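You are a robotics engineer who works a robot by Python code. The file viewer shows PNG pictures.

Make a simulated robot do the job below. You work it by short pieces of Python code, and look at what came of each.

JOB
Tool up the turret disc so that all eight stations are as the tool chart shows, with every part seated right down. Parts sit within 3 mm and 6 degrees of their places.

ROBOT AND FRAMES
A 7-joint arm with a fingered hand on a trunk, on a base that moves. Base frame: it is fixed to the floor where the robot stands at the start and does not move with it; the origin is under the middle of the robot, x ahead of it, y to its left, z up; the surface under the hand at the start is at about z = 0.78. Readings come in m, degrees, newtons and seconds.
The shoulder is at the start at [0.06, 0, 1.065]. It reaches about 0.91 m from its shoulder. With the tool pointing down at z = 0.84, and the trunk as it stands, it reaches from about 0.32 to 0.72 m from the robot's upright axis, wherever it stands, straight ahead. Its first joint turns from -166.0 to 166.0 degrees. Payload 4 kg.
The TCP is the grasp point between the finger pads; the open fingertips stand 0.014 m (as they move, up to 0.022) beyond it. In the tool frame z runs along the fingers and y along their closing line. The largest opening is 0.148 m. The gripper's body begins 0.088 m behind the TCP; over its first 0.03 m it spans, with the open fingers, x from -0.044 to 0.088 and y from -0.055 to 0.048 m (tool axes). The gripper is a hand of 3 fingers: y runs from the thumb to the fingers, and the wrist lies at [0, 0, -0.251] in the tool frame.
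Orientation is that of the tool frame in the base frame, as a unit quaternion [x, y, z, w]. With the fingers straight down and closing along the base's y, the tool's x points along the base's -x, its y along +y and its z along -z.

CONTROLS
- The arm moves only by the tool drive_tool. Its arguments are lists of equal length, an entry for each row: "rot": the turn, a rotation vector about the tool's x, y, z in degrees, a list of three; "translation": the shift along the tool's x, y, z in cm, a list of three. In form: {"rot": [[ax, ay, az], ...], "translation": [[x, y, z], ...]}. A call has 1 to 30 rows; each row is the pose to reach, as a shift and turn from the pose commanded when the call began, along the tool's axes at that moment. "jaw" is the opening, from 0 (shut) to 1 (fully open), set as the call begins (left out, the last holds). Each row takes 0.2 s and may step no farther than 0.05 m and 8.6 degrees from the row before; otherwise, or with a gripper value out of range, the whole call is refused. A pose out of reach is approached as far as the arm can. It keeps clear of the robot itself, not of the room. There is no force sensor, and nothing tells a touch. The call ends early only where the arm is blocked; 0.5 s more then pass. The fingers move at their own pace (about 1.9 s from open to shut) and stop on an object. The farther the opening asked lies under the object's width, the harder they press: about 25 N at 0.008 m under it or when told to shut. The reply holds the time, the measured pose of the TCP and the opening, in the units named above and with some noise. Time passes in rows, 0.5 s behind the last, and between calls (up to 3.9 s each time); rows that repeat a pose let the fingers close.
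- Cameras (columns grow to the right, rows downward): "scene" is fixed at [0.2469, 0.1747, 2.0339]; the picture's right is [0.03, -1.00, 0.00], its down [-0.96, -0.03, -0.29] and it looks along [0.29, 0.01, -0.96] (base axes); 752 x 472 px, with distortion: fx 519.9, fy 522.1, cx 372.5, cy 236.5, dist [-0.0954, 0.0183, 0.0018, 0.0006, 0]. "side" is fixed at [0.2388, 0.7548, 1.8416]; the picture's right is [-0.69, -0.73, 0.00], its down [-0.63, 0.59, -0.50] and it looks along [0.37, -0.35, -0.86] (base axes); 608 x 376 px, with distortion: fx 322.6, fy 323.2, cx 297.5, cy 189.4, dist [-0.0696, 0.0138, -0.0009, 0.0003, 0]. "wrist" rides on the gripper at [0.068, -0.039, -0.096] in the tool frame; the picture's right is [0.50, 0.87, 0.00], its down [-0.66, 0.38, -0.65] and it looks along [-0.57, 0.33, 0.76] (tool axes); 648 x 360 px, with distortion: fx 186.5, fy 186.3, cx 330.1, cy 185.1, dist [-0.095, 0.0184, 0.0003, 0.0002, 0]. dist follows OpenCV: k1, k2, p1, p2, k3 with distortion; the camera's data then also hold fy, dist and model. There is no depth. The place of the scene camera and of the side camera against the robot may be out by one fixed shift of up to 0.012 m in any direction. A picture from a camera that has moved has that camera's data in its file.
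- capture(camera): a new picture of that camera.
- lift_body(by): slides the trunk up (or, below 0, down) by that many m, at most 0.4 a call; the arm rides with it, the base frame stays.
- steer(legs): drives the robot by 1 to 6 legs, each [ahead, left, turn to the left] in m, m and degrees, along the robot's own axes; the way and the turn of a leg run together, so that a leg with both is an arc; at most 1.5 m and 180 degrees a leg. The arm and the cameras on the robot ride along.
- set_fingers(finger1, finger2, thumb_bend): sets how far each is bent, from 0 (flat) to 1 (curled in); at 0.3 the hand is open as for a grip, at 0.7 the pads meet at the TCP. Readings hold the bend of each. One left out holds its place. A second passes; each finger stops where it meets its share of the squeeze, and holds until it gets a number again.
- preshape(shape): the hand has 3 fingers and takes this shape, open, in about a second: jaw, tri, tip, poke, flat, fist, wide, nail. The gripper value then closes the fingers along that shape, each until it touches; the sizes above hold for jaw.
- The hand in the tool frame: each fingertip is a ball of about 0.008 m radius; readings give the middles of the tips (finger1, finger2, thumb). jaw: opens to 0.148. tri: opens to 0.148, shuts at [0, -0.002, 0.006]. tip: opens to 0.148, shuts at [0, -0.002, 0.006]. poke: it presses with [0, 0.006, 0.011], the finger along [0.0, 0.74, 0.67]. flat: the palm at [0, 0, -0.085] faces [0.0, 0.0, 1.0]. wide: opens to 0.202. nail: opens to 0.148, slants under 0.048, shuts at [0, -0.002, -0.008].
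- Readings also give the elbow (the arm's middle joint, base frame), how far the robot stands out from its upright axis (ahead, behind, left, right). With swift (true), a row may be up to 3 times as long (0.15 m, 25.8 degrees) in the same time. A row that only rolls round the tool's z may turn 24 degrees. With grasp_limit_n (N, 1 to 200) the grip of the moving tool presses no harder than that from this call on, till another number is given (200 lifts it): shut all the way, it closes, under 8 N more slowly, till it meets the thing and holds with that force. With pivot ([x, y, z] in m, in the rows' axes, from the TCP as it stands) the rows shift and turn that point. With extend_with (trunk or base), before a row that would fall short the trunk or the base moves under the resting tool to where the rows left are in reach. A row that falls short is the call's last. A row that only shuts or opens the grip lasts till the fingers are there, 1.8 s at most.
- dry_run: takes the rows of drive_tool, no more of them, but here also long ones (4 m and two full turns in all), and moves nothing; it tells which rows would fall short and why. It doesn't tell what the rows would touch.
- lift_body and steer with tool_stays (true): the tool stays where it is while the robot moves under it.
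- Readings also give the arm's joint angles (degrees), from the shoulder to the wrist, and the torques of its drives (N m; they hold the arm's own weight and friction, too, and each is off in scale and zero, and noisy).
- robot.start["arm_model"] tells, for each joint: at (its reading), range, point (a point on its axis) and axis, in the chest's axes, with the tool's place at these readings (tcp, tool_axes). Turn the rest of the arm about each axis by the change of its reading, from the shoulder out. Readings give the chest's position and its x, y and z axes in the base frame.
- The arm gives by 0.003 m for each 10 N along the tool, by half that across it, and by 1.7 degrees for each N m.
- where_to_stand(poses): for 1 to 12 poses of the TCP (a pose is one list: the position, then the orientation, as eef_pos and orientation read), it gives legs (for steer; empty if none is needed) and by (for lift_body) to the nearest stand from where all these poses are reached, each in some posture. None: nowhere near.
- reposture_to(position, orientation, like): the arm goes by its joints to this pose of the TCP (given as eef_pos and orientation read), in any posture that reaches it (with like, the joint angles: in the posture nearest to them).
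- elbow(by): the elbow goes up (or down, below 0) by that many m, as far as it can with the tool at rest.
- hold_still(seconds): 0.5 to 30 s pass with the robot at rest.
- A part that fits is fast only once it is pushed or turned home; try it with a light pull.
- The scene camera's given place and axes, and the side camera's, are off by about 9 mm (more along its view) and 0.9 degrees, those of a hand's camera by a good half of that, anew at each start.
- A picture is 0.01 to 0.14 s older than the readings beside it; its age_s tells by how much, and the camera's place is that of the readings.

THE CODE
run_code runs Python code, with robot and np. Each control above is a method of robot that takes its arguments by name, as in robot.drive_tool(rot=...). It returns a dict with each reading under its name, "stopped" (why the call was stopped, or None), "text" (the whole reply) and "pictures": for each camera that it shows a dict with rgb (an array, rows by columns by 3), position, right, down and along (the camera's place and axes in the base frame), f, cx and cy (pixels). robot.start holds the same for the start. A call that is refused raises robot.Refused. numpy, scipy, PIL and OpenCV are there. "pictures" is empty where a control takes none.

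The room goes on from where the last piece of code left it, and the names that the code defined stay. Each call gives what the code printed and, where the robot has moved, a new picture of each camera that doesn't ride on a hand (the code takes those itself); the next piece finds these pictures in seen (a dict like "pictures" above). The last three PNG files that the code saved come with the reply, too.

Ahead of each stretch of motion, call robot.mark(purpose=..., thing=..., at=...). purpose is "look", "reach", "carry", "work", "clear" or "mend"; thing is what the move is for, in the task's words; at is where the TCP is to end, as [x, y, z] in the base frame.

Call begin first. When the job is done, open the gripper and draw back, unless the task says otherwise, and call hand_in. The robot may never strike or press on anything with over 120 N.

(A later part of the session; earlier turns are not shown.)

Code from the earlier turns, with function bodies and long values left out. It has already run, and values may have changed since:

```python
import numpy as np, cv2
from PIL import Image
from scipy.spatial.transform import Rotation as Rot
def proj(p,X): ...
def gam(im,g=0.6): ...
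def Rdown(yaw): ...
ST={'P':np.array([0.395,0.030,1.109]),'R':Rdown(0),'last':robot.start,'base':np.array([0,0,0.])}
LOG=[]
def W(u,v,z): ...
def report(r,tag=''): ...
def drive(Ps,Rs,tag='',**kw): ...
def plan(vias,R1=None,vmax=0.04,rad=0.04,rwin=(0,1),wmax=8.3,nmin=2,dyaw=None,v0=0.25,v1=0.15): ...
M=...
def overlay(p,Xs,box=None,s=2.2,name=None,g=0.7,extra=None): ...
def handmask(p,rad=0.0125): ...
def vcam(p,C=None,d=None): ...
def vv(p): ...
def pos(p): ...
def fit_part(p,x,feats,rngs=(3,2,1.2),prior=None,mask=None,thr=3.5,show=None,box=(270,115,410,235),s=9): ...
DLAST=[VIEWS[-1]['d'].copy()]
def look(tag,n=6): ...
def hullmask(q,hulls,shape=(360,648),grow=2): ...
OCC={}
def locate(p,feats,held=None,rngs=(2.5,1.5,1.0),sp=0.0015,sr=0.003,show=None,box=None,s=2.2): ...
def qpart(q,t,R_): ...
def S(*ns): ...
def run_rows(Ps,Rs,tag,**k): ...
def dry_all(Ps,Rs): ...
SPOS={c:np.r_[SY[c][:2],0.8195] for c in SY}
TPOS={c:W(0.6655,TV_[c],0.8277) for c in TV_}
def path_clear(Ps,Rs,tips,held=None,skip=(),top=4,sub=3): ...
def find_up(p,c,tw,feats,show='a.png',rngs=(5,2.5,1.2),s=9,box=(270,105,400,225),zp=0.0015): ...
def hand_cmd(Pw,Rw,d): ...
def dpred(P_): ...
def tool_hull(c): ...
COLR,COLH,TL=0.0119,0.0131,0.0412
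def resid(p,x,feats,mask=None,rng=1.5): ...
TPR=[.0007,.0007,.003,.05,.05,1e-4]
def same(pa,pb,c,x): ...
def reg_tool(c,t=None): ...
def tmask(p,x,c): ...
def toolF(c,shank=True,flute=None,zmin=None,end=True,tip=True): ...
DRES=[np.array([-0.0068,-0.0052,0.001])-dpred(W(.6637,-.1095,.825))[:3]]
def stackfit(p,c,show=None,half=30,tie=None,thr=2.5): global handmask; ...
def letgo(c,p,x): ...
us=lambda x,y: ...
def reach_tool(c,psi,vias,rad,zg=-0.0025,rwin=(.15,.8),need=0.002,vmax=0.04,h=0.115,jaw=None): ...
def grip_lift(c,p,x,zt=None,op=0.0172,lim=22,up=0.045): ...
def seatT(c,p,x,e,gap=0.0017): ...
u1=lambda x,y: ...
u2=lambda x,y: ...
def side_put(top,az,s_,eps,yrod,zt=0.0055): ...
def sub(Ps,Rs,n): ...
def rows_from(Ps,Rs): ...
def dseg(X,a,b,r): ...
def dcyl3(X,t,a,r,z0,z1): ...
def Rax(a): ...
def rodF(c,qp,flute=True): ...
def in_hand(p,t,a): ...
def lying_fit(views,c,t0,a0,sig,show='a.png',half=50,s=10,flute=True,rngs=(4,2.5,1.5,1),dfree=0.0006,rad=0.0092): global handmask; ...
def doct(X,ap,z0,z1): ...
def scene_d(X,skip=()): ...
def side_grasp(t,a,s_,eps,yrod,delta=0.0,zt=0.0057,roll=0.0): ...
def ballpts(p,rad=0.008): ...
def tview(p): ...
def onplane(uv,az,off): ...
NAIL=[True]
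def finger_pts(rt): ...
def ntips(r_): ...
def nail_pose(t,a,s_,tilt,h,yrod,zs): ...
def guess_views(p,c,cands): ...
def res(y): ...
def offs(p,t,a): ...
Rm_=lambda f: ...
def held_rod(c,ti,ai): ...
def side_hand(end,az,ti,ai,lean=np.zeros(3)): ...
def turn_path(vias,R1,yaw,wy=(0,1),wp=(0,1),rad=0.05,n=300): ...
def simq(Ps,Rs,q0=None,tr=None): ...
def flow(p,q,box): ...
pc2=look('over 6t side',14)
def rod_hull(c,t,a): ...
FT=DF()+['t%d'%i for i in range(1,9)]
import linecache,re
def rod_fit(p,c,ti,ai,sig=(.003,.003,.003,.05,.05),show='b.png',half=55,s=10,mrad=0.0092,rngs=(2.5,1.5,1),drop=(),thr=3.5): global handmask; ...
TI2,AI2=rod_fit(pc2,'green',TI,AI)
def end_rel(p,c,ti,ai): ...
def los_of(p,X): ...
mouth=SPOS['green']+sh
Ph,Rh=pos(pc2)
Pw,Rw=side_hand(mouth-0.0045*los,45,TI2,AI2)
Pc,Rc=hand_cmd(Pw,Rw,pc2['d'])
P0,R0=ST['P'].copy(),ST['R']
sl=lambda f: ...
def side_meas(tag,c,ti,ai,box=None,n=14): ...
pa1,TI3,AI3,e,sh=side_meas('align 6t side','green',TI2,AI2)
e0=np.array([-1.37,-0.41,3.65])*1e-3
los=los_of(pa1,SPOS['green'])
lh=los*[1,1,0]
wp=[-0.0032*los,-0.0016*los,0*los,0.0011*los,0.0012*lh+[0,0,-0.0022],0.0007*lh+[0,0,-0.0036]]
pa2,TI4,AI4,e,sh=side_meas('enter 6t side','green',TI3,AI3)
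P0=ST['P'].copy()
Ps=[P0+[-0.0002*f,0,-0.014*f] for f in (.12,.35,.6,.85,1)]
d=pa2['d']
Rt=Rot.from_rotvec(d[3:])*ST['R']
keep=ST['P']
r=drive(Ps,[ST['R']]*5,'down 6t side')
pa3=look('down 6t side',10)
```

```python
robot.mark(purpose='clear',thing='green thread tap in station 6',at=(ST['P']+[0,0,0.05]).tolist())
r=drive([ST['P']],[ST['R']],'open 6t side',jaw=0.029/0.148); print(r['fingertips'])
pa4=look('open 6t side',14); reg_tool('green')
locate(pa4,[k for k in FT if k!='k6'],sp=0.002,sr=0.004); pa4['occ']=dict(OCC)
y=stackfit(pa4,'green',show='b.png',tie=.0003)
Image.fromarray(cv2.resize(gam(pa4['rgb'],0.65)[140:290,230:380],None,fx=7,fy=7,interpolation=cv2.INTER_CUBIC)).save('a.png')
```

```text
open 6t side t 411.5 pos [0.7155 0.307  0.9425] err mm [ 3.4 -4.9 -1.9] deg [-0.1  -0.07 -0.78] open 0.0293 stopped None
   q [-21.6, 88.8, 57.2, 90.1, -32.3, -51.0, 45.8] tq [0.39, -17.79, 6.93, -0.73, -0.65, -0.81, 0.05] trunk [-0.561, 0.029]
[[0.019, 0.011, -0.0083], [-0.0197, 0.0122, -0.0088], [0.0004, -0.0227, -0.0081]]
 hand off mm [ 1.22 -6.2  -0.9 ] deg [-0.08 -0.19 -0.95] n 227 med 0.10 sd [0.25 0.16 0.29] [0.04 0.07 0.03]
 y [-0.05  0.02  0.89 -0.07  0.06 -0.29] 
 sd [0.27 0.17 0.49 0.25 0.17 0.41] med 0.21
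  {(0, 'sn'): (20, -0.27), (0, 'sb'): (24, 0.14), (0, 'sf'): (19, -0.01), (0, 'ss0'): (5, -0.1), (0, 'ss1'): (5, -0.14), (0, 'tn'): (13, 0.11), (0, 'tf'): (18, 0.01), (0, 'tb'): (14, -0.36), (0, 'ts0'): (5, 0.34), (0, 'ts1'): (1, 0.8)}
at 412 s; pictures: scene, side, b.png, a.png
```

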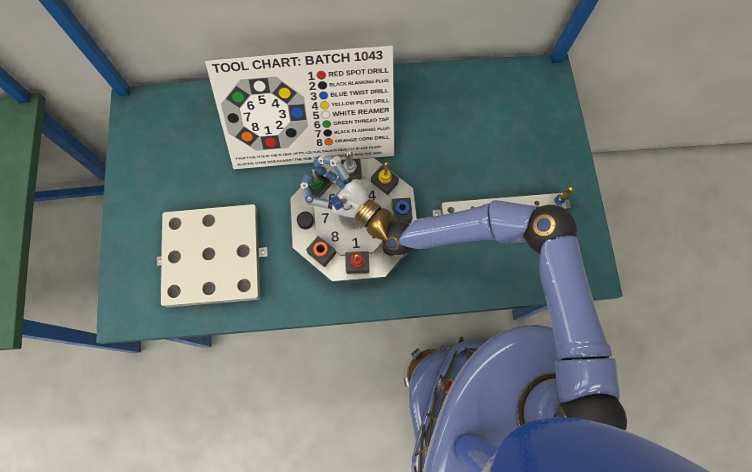

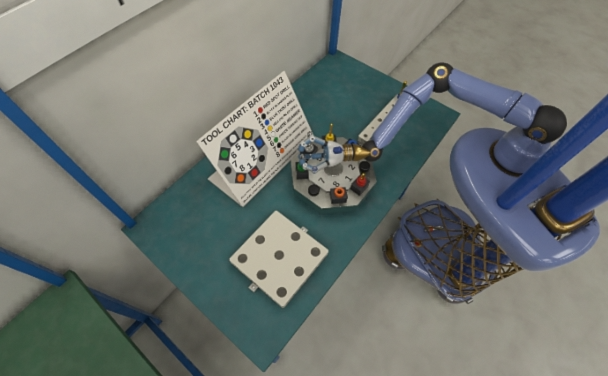

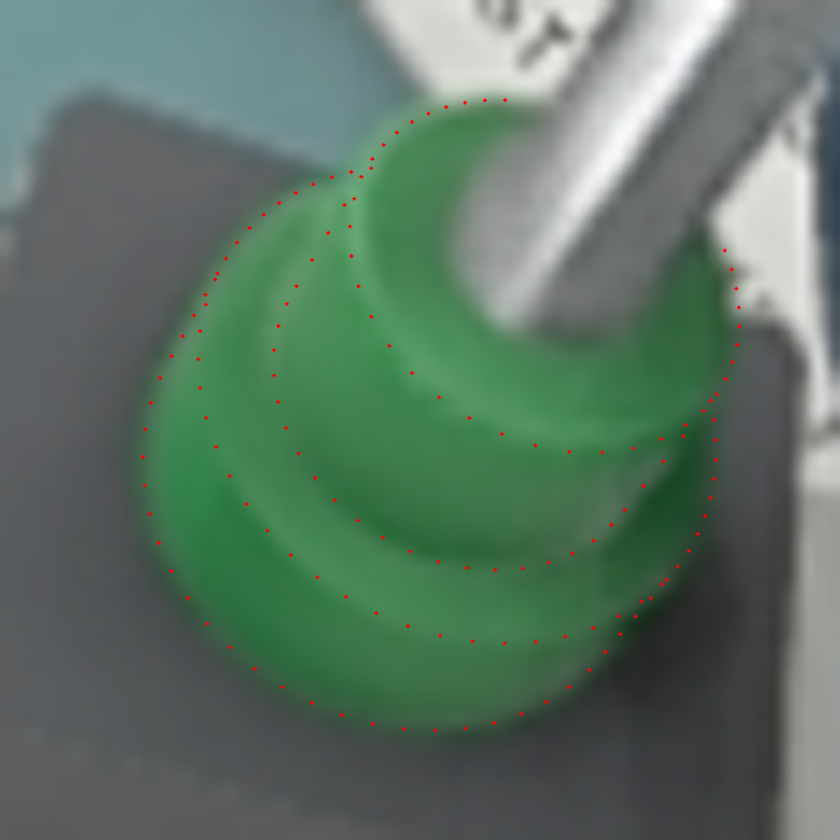

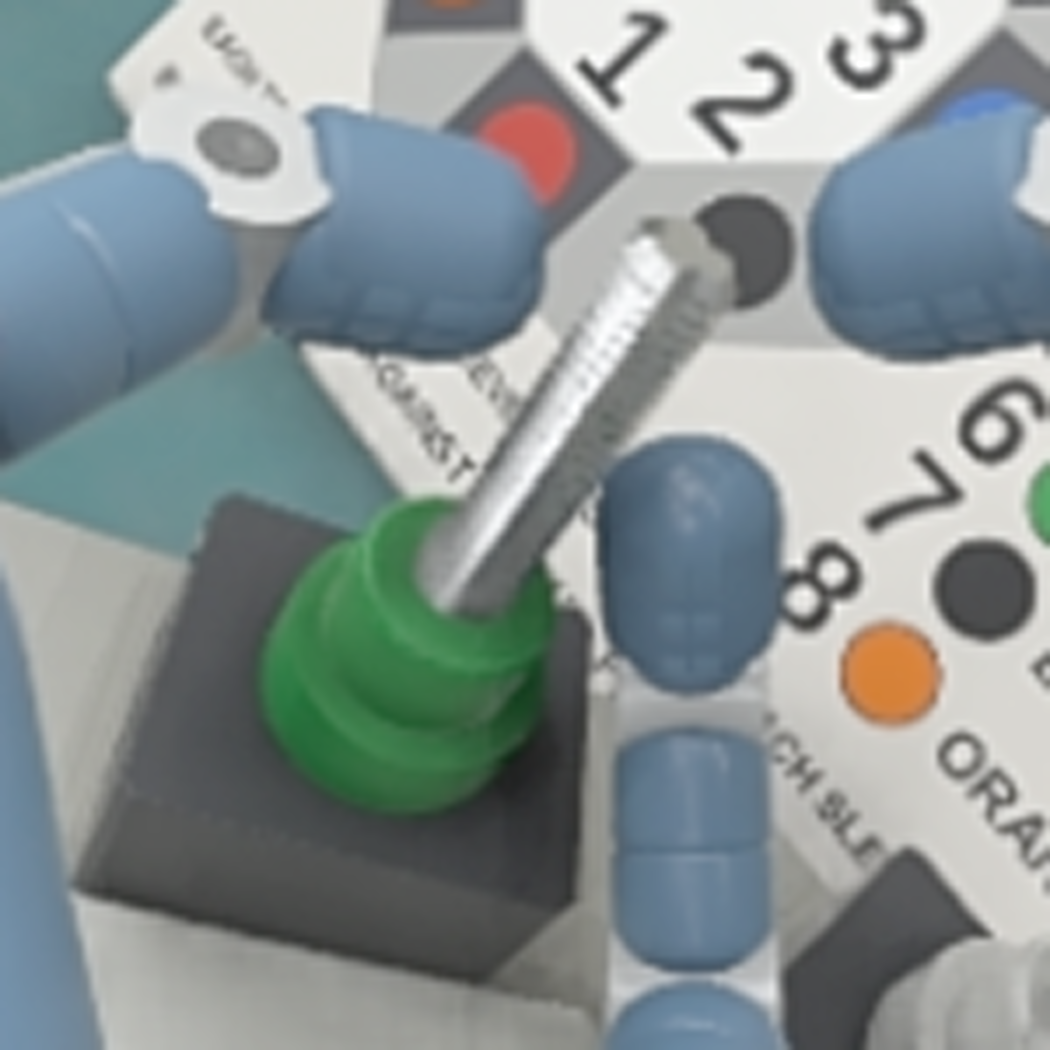

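```python
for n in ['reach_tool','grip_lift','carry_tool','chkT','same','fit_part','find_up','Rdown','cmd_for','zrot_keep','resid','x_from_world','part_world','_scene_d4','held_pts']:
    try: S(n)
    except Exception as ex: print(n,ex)
print(TPOS, DRES if 'DRES' in globals() else None)
for l in LOG:
    if re.search(r'(grip|lift) \w+ tool|over \dt',l['tag']):
        r=l['r']; T_=np.array(r['fingertips'])*1000; print('%-20s'%l['tag'],r['time'],r['opening'],np.hypot(T_[:,0],T_[:,1]).round(1),T_[:,2].round(1),r['joint angles'])
```

```text
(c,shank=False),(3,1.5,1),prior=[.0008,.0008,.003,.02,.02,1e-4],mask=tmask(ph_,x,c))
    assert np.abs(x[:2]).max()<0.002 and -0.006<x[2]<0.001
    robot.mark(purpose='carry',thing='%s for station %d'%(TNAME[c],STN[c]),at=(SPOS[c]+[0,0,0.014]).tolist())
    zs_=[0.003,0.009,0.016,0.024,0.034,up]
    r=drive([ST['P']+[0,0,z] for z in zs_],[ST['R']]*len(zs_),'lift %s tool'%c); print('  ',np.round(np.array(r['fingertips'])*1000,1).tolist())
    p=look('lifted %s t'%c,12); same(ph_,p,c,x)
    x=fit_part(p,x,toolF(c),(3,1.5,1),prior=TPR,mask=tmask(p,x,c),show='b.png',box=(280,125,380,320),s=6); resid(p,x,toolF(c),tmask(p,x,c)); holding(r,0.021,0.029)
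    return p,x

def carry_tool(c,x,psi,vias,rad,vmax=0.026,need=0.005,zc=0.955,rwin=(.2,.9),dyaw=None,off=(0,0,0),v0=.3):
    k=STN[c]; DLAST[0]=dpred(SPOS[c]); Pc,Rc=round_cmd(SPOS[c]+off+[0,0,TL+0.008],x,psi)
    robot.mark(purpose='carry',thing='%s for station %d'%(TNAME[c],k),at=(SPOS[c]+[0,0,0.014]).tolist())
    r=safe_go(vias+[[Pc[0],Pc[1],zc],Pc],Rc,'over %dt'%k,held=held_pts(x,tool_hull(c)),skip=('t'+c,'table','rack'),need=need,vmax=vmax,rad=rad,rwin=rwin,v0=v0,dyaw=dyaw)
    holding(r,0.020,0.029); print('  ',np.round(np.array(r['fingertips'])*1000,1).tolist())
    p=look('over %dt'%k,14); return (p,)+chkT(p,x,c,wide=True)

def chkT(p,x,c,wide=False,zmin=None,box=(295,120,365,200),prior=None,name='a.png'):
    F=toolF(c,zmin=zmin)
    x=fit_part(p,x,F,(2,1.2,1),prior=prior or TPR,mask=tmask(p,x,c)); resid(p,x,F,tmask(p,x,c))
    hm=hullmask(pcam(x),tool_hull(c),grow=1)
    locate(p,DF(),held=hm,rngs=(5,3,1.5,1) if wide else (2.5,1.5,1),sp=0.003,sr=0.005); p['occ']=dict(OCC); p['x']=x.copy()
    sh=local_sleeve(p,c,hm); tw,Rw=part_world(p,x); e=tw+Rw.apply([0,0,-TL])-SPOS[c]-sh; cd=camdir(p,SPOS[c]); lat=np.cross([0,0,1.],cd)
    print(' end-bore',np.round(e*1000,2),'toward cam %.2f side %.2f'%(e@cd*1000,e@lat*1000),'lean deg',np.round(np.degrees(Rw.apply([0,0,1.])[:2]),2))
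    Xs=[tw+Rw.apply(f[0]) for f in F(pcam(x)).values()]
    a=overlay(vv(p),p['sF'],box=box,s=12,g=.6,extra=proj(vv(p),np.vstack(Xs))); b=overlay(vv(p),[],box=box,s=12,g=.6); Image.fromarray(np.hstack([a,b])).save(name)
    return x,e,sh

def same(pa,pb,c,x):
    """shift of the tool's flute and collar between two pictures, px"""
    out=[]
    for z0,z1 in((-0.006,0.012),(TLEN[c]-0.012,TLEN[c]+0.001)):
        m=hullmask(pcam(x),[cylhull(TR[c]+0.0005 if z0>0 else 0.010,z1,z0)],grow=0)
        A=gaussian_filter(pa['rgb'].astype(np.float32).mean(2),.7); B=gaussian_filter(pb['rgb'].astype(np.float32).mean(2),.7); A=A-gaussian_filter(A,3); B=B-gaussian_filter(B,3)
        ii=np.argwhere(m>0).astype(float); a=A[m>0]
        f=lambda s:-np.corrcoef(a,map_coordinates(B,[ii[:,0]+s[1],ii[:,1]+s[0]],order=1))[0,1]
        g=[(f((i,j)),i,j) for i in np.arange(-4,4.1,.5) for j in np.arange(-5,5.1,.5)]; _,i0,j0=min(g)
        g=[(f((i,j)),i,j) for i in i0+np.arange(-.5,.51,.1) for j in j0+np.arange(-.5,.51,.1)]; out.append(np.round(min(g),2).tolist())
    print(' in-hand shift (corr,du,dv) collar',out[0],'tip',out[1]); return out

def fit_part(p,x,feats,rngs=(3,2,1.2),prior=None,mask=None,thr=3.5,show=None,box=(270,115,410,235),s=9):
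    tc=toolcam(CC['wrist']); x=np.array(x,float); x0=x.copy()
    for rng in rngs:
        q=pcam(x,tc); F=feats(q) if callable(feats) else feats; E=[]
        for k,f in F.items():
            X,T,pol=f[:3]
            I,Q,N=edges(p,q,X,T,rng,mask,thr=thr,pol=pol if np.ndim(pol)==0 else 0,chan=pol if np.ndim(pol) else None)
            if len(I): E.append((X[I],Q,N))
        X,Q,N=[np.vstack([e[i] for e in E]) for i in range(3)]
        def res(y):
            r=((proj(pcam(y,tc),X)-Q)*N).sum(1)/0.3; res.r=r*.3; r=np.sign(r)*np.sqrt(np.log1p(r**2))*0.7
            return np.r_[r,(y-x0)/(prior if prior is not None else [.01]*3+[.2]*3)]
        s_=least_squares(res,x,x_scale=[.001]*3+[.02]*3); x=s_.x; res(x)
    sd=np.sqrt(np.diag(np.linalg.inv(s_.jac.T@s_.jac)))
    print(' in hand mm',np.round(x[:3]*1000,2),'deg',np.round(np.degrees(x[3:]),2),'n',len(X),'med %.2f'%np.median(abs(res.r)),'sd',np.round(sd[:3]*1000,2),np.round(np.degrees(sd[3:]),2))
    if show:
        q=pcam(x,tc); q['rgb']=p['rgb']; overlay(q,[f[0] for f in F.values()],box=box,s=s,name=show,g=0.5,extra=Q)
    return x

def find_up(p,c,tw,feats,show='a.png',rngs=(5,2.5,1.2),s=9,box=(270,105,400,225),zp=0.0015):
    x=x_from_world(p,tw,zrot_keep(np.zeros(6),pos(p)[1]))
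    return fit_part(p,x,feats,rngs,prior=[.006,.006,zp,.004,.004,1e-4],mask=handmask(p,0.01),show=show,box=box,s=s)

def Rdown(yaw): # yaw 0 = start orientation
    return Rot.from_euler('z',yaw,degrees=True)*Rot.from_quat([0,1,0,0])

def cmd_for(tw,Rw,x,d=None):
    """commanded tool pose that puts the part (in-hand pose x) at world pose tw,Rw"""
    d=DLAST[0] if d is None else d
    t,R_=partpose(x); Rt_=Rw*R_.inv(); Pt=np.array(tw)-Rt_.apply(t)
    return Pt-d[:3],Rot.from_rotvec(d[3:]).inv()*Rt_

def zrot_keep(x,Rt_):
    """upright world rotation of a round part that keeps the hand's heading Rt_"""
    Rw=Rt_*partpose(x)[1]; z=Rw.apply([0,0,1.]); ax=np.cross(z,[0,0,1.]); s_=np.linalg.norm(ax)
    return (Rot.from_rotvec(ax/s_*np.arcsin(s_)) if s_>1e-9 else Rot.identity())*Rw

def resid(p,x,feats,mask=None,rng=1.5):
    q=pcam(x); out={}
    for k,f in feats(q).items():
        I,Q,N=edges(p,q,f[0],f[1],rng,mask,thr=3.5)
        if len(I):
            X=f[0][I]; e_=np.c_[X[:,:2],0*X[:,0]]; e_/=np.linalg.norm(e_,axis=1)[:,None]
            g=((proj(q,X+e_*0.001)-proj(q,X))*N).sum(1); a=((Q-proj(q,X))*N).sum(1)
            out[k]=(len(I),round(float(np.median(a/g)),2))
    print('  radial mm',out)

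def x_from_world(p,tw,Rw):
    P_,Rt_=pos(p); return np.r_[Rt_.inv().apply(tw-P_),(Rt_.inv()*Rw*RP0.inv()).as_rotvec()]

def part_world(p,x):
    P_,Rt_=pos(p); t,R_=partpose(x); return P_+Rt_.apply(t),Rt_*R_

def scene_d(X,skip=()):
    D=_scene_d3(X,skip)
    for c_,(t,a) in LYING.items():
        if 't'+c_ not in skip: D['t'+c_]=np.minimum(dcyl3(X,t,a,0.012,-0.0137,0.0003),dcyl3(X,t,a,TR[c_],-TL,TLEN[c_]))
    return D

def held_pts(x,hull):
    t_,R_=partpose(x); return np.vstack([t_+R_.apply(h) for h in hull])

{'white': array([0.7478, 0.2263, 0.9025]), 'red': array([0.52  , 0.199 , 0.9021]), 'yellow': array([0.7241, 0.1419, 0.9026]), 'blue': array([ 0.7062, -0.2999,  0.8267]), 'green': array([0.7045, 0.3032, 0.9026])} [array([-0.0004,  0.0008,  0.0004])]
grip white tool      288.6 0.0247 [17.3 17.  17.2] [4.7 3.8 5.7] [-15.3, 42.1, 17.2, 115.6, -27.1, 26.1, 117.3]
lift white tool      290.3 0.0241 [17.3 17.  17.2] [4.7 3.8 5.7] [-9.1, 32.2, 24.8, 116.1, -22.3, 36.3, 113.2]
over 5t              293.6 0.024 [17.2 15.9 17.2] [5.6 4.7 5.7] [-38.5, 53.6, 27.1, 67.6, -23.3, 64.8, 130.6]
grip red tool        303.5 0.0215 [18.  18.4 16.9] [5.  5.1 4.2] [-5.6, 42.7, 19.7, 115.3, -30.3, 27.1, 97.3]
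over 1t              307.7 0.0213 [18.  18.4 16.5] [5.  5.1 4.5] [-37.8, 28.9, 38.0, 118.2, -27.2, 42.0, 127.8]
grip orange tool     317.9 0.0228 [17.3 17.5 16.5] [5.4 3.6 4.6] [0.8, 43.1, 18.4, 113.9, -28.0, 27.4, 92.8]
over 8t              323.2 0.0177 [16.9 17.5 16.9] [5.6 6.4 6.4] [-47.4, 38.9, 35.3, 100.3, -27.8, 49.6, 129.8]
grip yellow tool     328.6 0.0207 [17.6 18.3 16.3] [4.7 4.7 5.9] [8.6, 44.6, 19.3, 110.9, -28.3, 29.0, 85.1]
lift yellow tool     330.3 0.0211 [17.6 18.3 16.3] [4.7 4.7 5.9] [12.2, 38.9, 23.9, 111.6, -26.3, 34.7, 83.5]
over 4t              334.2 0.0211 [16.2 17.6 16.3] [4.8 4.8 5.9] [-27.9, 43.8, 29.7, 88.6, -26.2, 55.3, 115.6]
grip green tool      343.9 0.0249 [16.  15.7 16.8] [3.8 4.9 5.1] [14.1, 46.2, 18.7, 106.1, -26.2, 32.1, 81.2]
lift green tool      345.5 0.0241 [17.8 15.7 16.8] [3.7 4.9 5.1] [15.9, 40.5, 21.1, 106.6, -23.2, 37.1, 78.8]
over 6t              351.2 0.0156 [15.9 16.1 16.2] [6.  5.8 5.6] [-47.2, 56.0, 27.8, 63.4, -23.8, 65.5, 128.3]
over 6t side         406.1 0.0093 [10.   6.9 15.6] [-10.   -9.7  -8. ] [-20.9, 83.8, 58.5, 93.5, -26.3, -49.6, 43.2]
at 412 s; pictures: none, as the robot has not moved
```

```python
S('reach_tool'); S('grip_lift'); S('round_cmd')
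for l in LOG:
    r=l['r']
    if 286<r['time']<352 and 'fingertips' in r:
        T_=np.array(r['fingertips'])*1000; print('%-20s'%l['tag'],r['time'],r['opening'],np.hypot(T_[:,0],T_[:,1]).round(1),T_[:,2].round(1),r['trunk travel left (down, up)'])
```

```text
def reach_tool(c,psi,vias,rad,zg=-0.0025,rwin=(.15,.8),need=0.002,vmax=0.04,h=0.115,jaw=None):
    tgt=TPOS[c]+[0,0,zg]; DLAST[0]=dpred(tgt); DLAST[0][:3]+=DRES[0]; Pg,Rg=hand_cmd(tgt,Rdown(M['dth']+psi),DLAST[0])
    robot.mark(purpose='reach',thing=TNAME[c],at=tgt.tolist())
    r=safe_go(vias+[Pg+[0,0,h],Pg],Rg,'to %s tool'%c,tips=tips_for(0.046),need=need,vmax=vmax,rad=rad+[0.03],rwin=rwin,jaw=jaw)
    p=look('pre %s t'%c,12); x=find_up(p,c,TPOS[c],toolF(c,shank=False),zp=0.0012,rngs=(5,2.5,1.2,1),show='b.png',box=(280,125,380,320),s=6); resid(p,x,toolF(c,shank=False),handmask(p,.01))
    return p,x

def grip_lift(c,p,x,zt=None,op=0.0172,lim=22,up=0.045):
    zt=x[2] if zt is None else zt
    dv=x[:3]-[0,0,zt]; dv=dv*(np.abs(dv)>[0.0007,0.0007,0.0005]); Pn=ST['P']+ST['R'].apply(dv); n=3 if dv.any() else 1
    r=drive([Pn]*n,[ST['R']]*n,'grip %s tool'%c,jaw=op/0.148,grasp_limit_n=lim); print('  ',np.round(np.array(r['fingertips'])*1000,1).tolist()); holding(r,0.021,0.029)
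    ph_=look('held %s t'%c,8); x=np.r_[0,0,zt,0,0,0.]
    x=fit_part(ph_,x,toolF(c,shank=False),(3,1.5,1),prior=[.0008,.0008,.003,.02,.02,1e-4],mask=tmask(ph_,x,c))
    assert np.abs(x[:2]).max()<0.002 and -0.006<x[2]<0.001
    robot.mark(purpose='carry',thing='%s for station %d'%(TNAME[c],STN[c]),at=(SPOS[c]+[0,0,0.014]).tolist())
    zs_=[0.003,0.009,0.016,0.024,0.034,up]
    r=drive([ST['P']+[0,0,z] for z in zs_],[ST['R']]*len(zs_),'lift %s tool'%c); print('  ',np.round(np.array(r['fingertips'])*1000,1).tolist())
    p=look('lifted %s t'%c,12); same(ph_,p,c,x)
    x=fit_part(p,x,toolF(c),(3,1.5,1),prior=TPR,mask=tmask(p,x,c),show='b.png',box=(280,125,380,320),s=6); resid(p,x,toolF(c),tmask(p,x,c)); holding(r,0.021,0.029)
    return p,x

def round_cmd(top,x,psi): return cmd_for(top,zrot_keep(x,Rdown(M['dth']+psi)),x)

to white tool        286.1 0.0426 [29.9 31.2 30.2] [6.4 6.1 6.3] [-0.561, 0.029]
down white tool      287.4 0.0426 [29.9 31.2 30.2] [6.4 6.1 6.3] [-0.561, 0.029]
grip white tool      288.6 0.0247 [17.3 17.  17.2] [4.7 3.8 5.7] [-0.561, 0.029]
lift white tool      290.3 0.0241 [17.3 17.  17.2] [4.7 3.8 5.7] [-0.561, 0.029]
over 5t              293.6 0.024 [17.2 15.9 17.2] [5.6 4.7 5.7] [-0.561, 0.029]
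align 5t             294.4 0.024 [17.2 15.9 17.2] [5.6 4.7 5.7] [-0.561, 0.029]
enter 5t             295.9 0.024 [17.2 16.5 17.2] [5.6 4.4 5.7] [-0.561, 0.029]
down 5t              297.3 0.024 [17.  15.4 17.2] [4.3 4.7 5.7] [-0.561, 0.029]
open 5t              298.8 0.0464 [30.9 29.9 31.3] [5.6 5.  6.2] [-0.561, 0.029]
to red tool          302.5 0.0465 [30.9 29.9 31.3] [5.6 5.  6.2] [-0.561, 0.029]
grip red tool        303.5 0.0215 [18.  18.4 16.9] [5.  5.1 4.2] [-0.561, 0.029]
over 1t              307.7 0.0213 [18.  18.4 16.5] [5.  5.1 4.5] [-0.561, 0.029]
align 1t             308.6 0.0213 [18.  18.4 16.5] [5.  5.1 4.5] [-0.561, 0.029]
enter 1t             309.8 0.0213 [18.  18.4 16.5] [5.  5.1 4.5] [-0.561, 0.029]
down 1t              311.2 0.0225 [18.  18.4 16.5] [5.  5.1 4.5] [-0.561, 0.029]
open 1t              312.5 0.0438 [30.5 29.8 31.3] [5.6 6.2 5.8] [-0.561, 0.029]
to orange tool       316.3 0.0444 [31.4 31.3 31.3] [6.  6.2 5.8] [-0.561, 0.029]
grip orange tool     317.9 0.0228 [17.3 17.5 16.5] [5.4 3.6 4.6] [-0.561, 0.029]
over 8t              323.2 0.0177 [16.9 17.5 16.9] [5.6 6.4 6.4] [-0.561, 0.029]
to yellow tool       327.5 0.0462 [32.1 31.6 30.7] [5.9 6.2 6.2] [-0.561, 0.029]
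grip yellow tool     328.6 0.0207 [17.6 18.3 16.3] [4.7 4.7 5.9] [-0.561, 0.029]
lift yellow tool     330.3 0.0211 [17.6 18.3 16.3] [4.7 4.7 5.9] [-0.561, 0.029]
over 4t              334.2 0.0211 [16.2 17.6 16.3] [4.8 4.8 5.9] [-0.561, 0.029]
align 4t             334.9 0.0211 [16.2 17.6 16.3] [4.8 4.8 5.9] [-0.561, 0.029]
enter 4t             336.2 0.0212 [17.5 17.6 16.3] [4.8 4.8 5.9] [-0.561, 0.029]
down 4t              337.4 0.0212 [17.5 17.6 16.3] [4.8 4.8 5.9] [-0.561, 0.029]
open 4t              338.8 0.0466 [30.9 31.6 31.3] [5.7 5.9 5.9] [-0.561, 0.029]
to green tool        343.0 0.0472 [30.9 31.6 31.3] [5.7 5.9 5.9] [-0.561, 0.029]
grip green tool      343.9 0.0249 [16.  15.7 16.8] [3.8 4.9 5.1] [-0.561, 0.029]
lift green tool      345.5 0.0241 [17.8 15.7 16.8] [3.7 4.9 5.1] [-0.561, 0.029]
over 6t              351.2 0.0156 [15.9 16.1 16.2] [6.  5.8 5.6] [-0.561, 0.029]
at 412 s; pictures: none, as the robot has not moved
```

```python
zt_=ST['R'].apply([0,0,1.]); P0=ST['P'].copy()
ZB=0.034
tgt=TPOS['blue']+[0,0,ZB]; dB=dpred(tgt); dB[:3]+=DRES[0]; print(dB)
Pg,Rg=hand_cmd(tgt,Rdown(M['dth']-135),dB)
Ph_=Pg+[0,0,0.085]
vias=[P0-0.020*zt_+[0,0,0.010],P0-0.04*zt_+[0,0,0.095],W(.655,-.12,1.07),Ph_+[0,0,0.05],Ph_]
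Ps,Rs=plan(vias,Rg,vmax=0.04,rad=[0.01,0.06,0.1,0.04],rwin=(.10,.75),v0=.15)
print(len(Ps),dry_all(Ps,Rs)); Q=simq(Ps,Rs); print(Q[::4].round(0))
keep=ST['P']; d0=pa4['d'][:3]; ST['P']=keep+d0; n=len(Ps)
path_clear([a+d0+(dB[:3]-d0)*i/n for i,a in enumerate(Ps)],[Rot.from_rotvec(pa4['d'][3:])*b for b in Rs],ST['last']['fingertips'],top=7); ST['P']=keep
print(np.round((np.array(Ps[:6])-P0)*1000,1))
```

```text
[-0.0086 -0.0073  0.0011 -0.003   0.     -0.0157]
22 every row is in reach
[[-21.  88.  57.  93. -32. -52.  45.]
 [ -8.  60.  61. 115.  -5. -41.  41.]
 [  7.  28.  57. 118.  10.   4.  47.]
 [  4.  23.  40. 103.  -6.  45.  55.]
 [  4.  33.  31.  90. -18.  61.  50.]
 [  9.  41.  28.  88. -21.  56.  43.]]
  clear mm [('tgreen', np.float64(1.6), 'row 0', 'hand'), ('B5', np.float64(6.4), 'row 0', 'hand'), ('B6', np.float64(8.4), 'row 0', 'hand'), ('sgreen', np.float64(11.2), 'row 0', 'hand'), ('swhite', np.float64(17.5), 'row 0', 'hand'), ('twhite', np.float64(21.4), 'row 0', 'hand'), ('hub', np.float64(22.1), 'row 0', 'hand')]
[[  -6.1   -8.1    4.9]
 [ -13.8  -18.3   22.3]
 [ -18.5  -24.6   54.8]
 [ -23.7  -48.2   83.4]
 [ -27.6  -83.8   97. ]
 [ -30.6 -121.6  103. ]]
at 412 s; pictures: scene, side
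```

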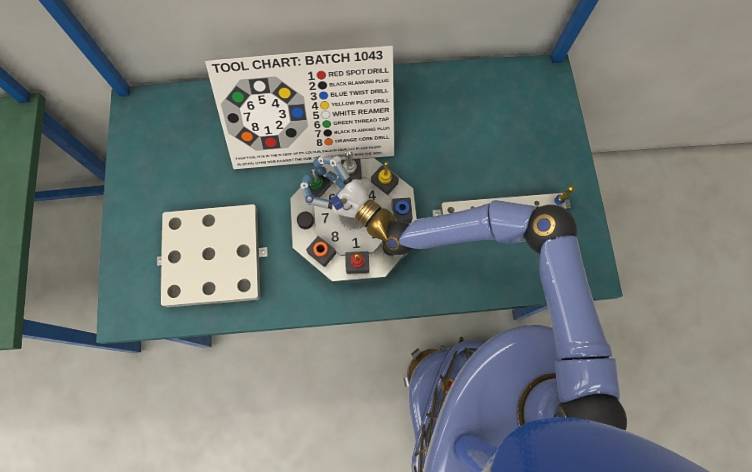

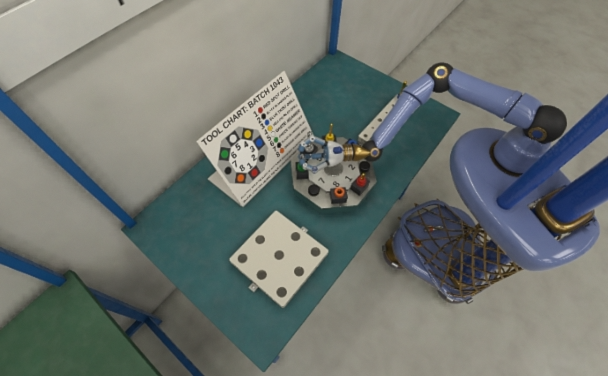

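```python
Ps=[P0+(Ps[0]-P0)*.35]+Ps; Rs=[ST['R']]+Rs
robot.mark(purpose='reach',thing='blue twist drill',at=list(map(float,tgt)))
r=run_rows(Ps,Rs,'to blue tool'); DLAST[0]=dB.copy()
r=robot.preshape(shape='jaw'); report(r,'jaw'); NAIL[0]=False
pb0=look('over blue t',12)
xb=find_up(pb0,'blue',TPOS['blue'],toolF('blue',shank=False),zp=0.0012,rngs=(6,3,1.5,1),show='b.png',box=(280,60,380,220),s=6)
Image.fromarray(cv2.resize(gam(pb0['rgb'],0.7),None,fx=2.2,fy=2.2,interpolation=cv2.INTER_CUBIC)).save('a.png')
```

```text
to blue tool t 416.6 pos [ 0.7067 -0.2986  0.9424] err mm [-8.1 -6.  -2.2] deg [-0.07  0.05 -0.74] open 0.0294 stopped None
   q [5.7, 40.0, 21.1, 90.4, -16.6, 52.8, 40.4] tq [0.82, -17.16, 1.39, -4.86, -0.13, -0.12, 0.09] trunk [-0.561, 0.029]
jaw t 417.5 pos [ 0.7068 -0.2986  0.9426] err mm [-8. -6. -2.] deg [-0.07  0.05 -0.74] open 0.1399 stopped None
   q [5.7, 40.0, 21.1, 90.5, -16.6, 52.8, 40.4] tq [0.41, -16.65, 1.4, -4.87, -0.05, -0.05, 0.05] trunk [-0.561, 0.029]
 in hand mm [ -1.4    1.79 118.36] deg [ 0.01 -0.02 -0.  ] n 53 med 0.12 sd [0.33 0.2  1.01] [0.23 0.23 0.01]
at 418 s; pictures: scene, side, b.png, a.png
```

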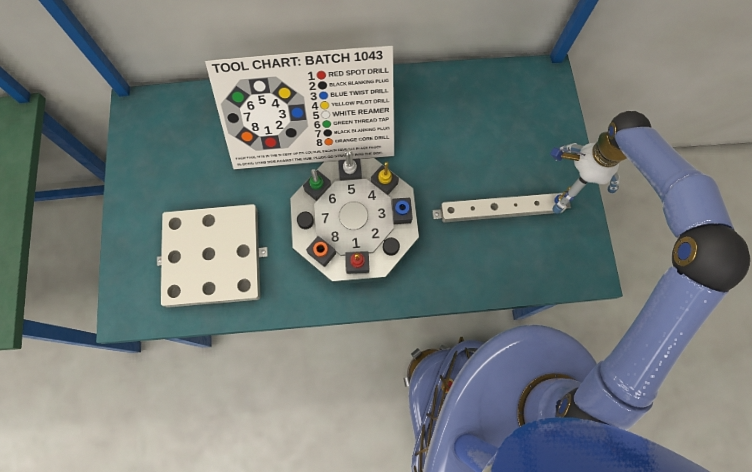

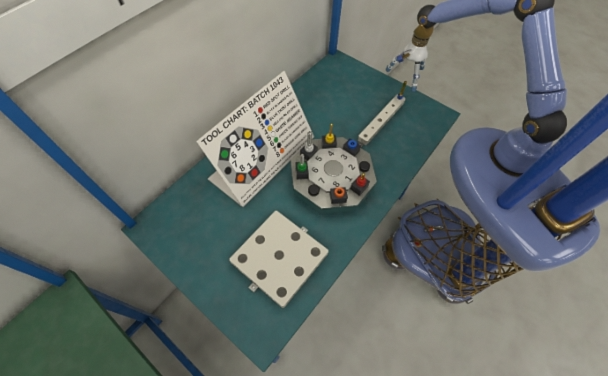

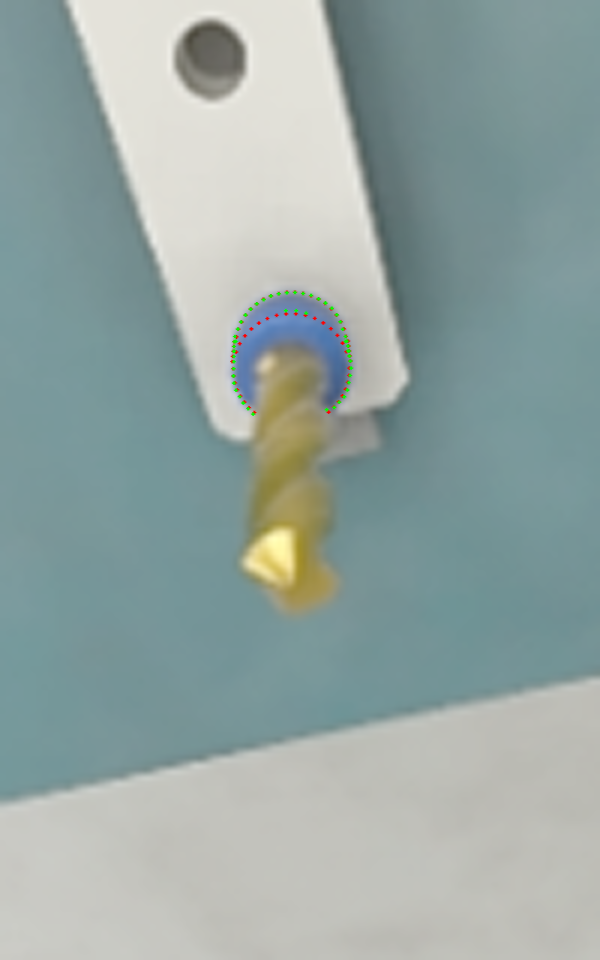

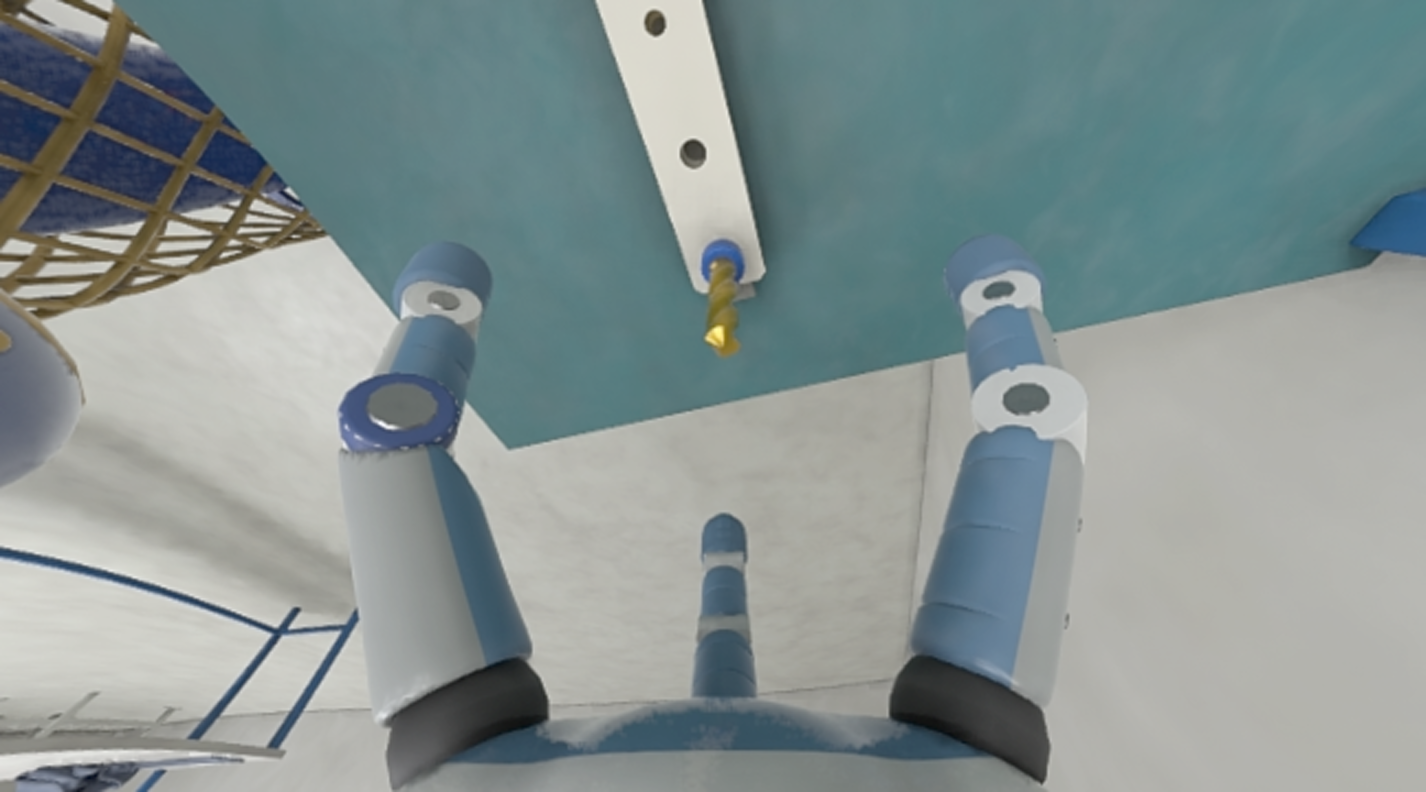

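```python
P1=ST['P']+ST['R'].apply([xb[0]*.7,xb[1]*.7,0])+[0,0,-(xb[2]-0.001-ZB)]
Ps,Rs=plan([P1+[0,0,0.05],P1],vmax=0.018,rad=0.02); print(len(Ps))
r=run_rows(Ps,Rs,'down blue tool',jaw=0.036/0.148,grasp_limit_n=20); print(r['fingertips'])
pb1=look('pre blue t',12)
xb1=fit_part(pb1,np.r_[0,0,ZB,0,0,0],toolF('blue',shank=False),(5,2.5,1.2,1),prior=[.004,.004,.0015,.004,.004,1e-4],mask=handmask(pb1,0.0095),show='b.png',box=(280,110,380,290),s=6)
resid(pb1,xb1,toolF('blue',shank=False),handmask(pb1,.0095)); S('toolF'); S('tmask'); print(TPR)
```

```text
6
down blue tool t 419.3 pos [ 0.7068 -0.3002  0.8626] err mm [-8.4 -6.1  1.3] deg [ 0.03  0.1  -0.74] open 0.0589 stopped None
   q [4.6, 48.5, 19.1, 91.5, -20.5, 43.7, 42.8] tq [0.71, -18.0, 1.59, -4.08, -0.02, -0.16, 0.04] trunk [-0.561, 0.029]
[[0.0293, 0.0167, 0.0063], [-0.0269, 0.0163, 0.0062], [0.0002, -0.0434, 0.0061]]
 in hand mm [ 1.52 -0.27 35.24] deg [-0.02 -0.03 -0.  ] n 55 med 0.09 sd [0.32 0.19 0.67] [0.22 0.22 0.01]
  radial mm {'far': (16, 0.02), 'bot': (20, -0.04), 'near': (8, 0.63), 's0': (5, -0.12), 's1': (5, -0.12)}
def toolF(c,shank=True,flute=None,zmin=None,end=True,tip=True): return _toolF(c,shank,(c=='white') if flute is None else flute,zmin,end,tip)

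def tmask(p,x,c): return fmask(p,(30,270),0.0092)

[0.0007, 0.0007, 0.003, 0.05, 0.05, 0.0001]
at 420 s; pictures: scene, side, b.png
```

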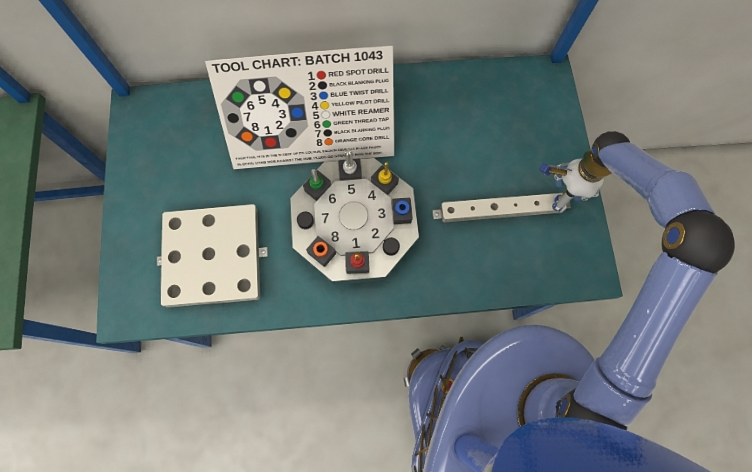

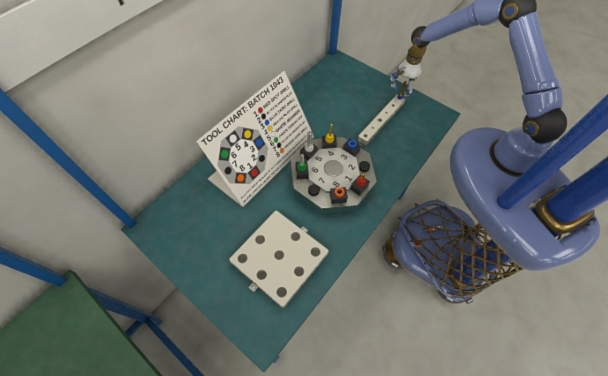

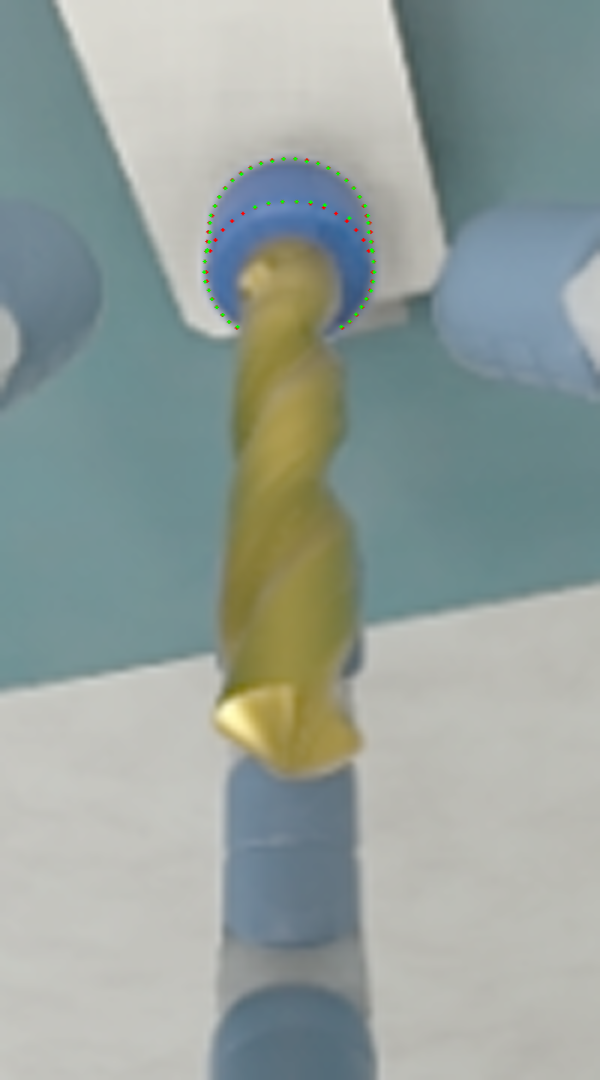

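```python
P1=ST['P']+ST['R'].apply([0.0013,-0.0002,0])
r=drive([P1]*4,[ST['R']]*4,'grip blue tool',jaw=0.0,grasp_limit_n=20); print(r['fingertips'])
pb2=look('held blue t',12)
xb2=fit_part(pb2,np.r_[0,0,xb1[2],0,0,0],toolF('blue',shank=False),(3,1.5,1),prior=[.002,.002,.0005,.01,.01,1e-4],mask=tmask(pb2,None,'blue'),show='b.png',box=(280,110,380,290),s=6)
```

```text
grip blue tool t 420.9 pos [ 0.7096 -0.2993  0.8626] err mm [-6.2 -6.3  1.3] deg [-0.07  0.05 -0.74] open 0.0066 stopped None
   q [4.5, 48.6, 19.1, 91.2, -20.4, 43.8, 42.8] tq [0.33, -17.1, 1.61, -4.05, 0.02, 0.05, 0.04] trunk [-0.561, 0.029]
[[0.0106, 0.0063, 0.0073], [-0.0094, 0.0051, 0.0074], [0.0002, -0.0152, 0.007]]
 in hand mm [ 0.35 -1.77 35.33] deg [ 0.06 -0.1   0.  ] n 37 med 0.13 sd [0.24 0.16 0.48] [0.54 0.53 0.01]
at 421 s; pictures: scene, side, b.png
```

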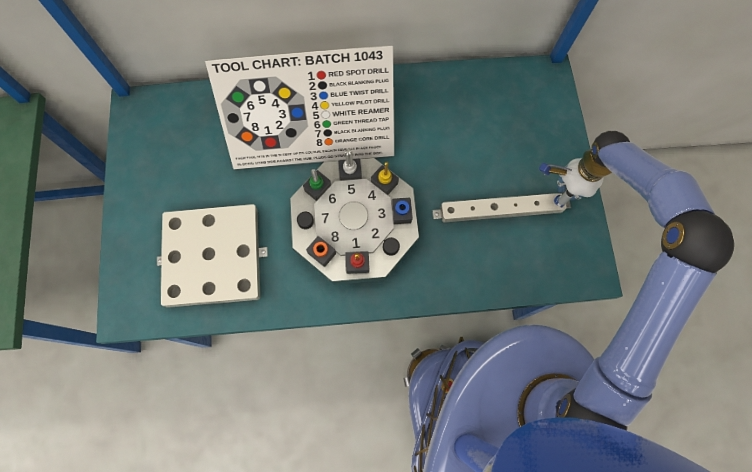

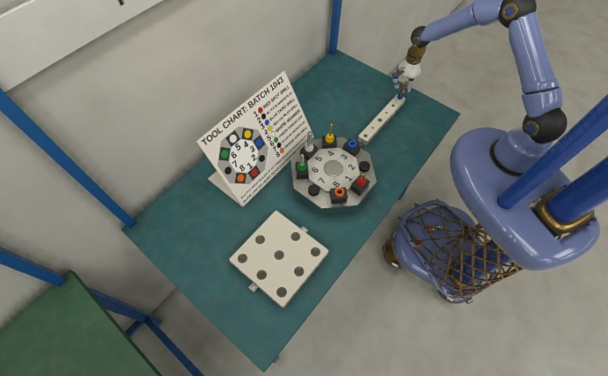

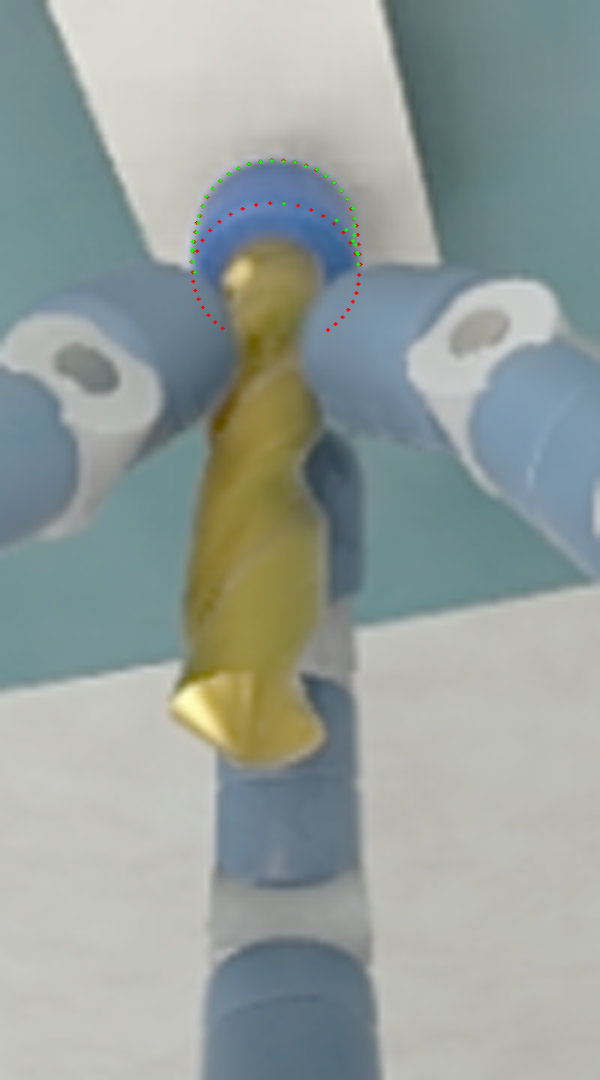

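```python
robot.mark(purpose='carry',thing='blue twist drill for station 3',at=(SPOS['blue']+[0,0,COLH+ZB+0.002]).tolist())
P0=ST['P'].copy(); sh_=ST['R'].apply([0.0001,-0.0019,0])
zs_=[0.001,0.004,0.009,0.015,0.022,0.029,0.034]
r=drive([P0+sh_*min(1,(i+1)/1.5)+[0,0,z] for i,z in enumerate(zs_)],[ST['R']]*len(zs_),'lift blue tool'); print(r['fingertips'])
pb3=look('lifted blue t',12); same(pb2,pb3,'blue',xb2)
xb3=fit_part(pb3,xb2,toolF('blue'),(3,1.5,1),prior=[.002,.002,.0008,.04,.04,1e-4],mask=tmask(pb3,None,'blue'),show='b.png',box=(280,110,380,290),s=6); resid(pb3,xb3,toolF('blue'),tmask(pb3,None,'blue'))
```

```text
lift blue tool t 422.8 pos [ 0.7072 -0.2986  0.8953] err mm [-7.2 -6.9  0. ] deg [-0.07  0.05 -0.74] open 0.0101 stopped None
   q [5.1, 44.7, 20.1, 91.6, -18.9, 47.2, 42.0] tq [0.19, -17.35, 1.69, -5.0, -0.04, 0.0, 0.07] trunk [-0.561, 0.029]
[[0.0074, 0.0042, 0.0055], [-0.0087, 0.005, 0.0053], [0.0004, -0.0136, 0.0058]]
 in-hand shift (corr,du,dv) collar [-0.88, -0.3, 1.2] tip [-0.92, -0.1, 2.4]
 in hand mm [-1.37 -1.62 35.19] deg [ 0.66  6.12 -0.  ] n 61 med 0.15 sd [0.34 0.21 0.72] [0.36 0.62 0.01]
  radial mm {'bot': (19, 0.03), 'near': (13, -0.15), 's0': (4, 0.45), 's1': (5, -0.4), 'end': (7, 0.33), 't0': (8, -0.12), 't1': (6, -0.2)}
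at 423 s; pictures: scene, side, b.png
```

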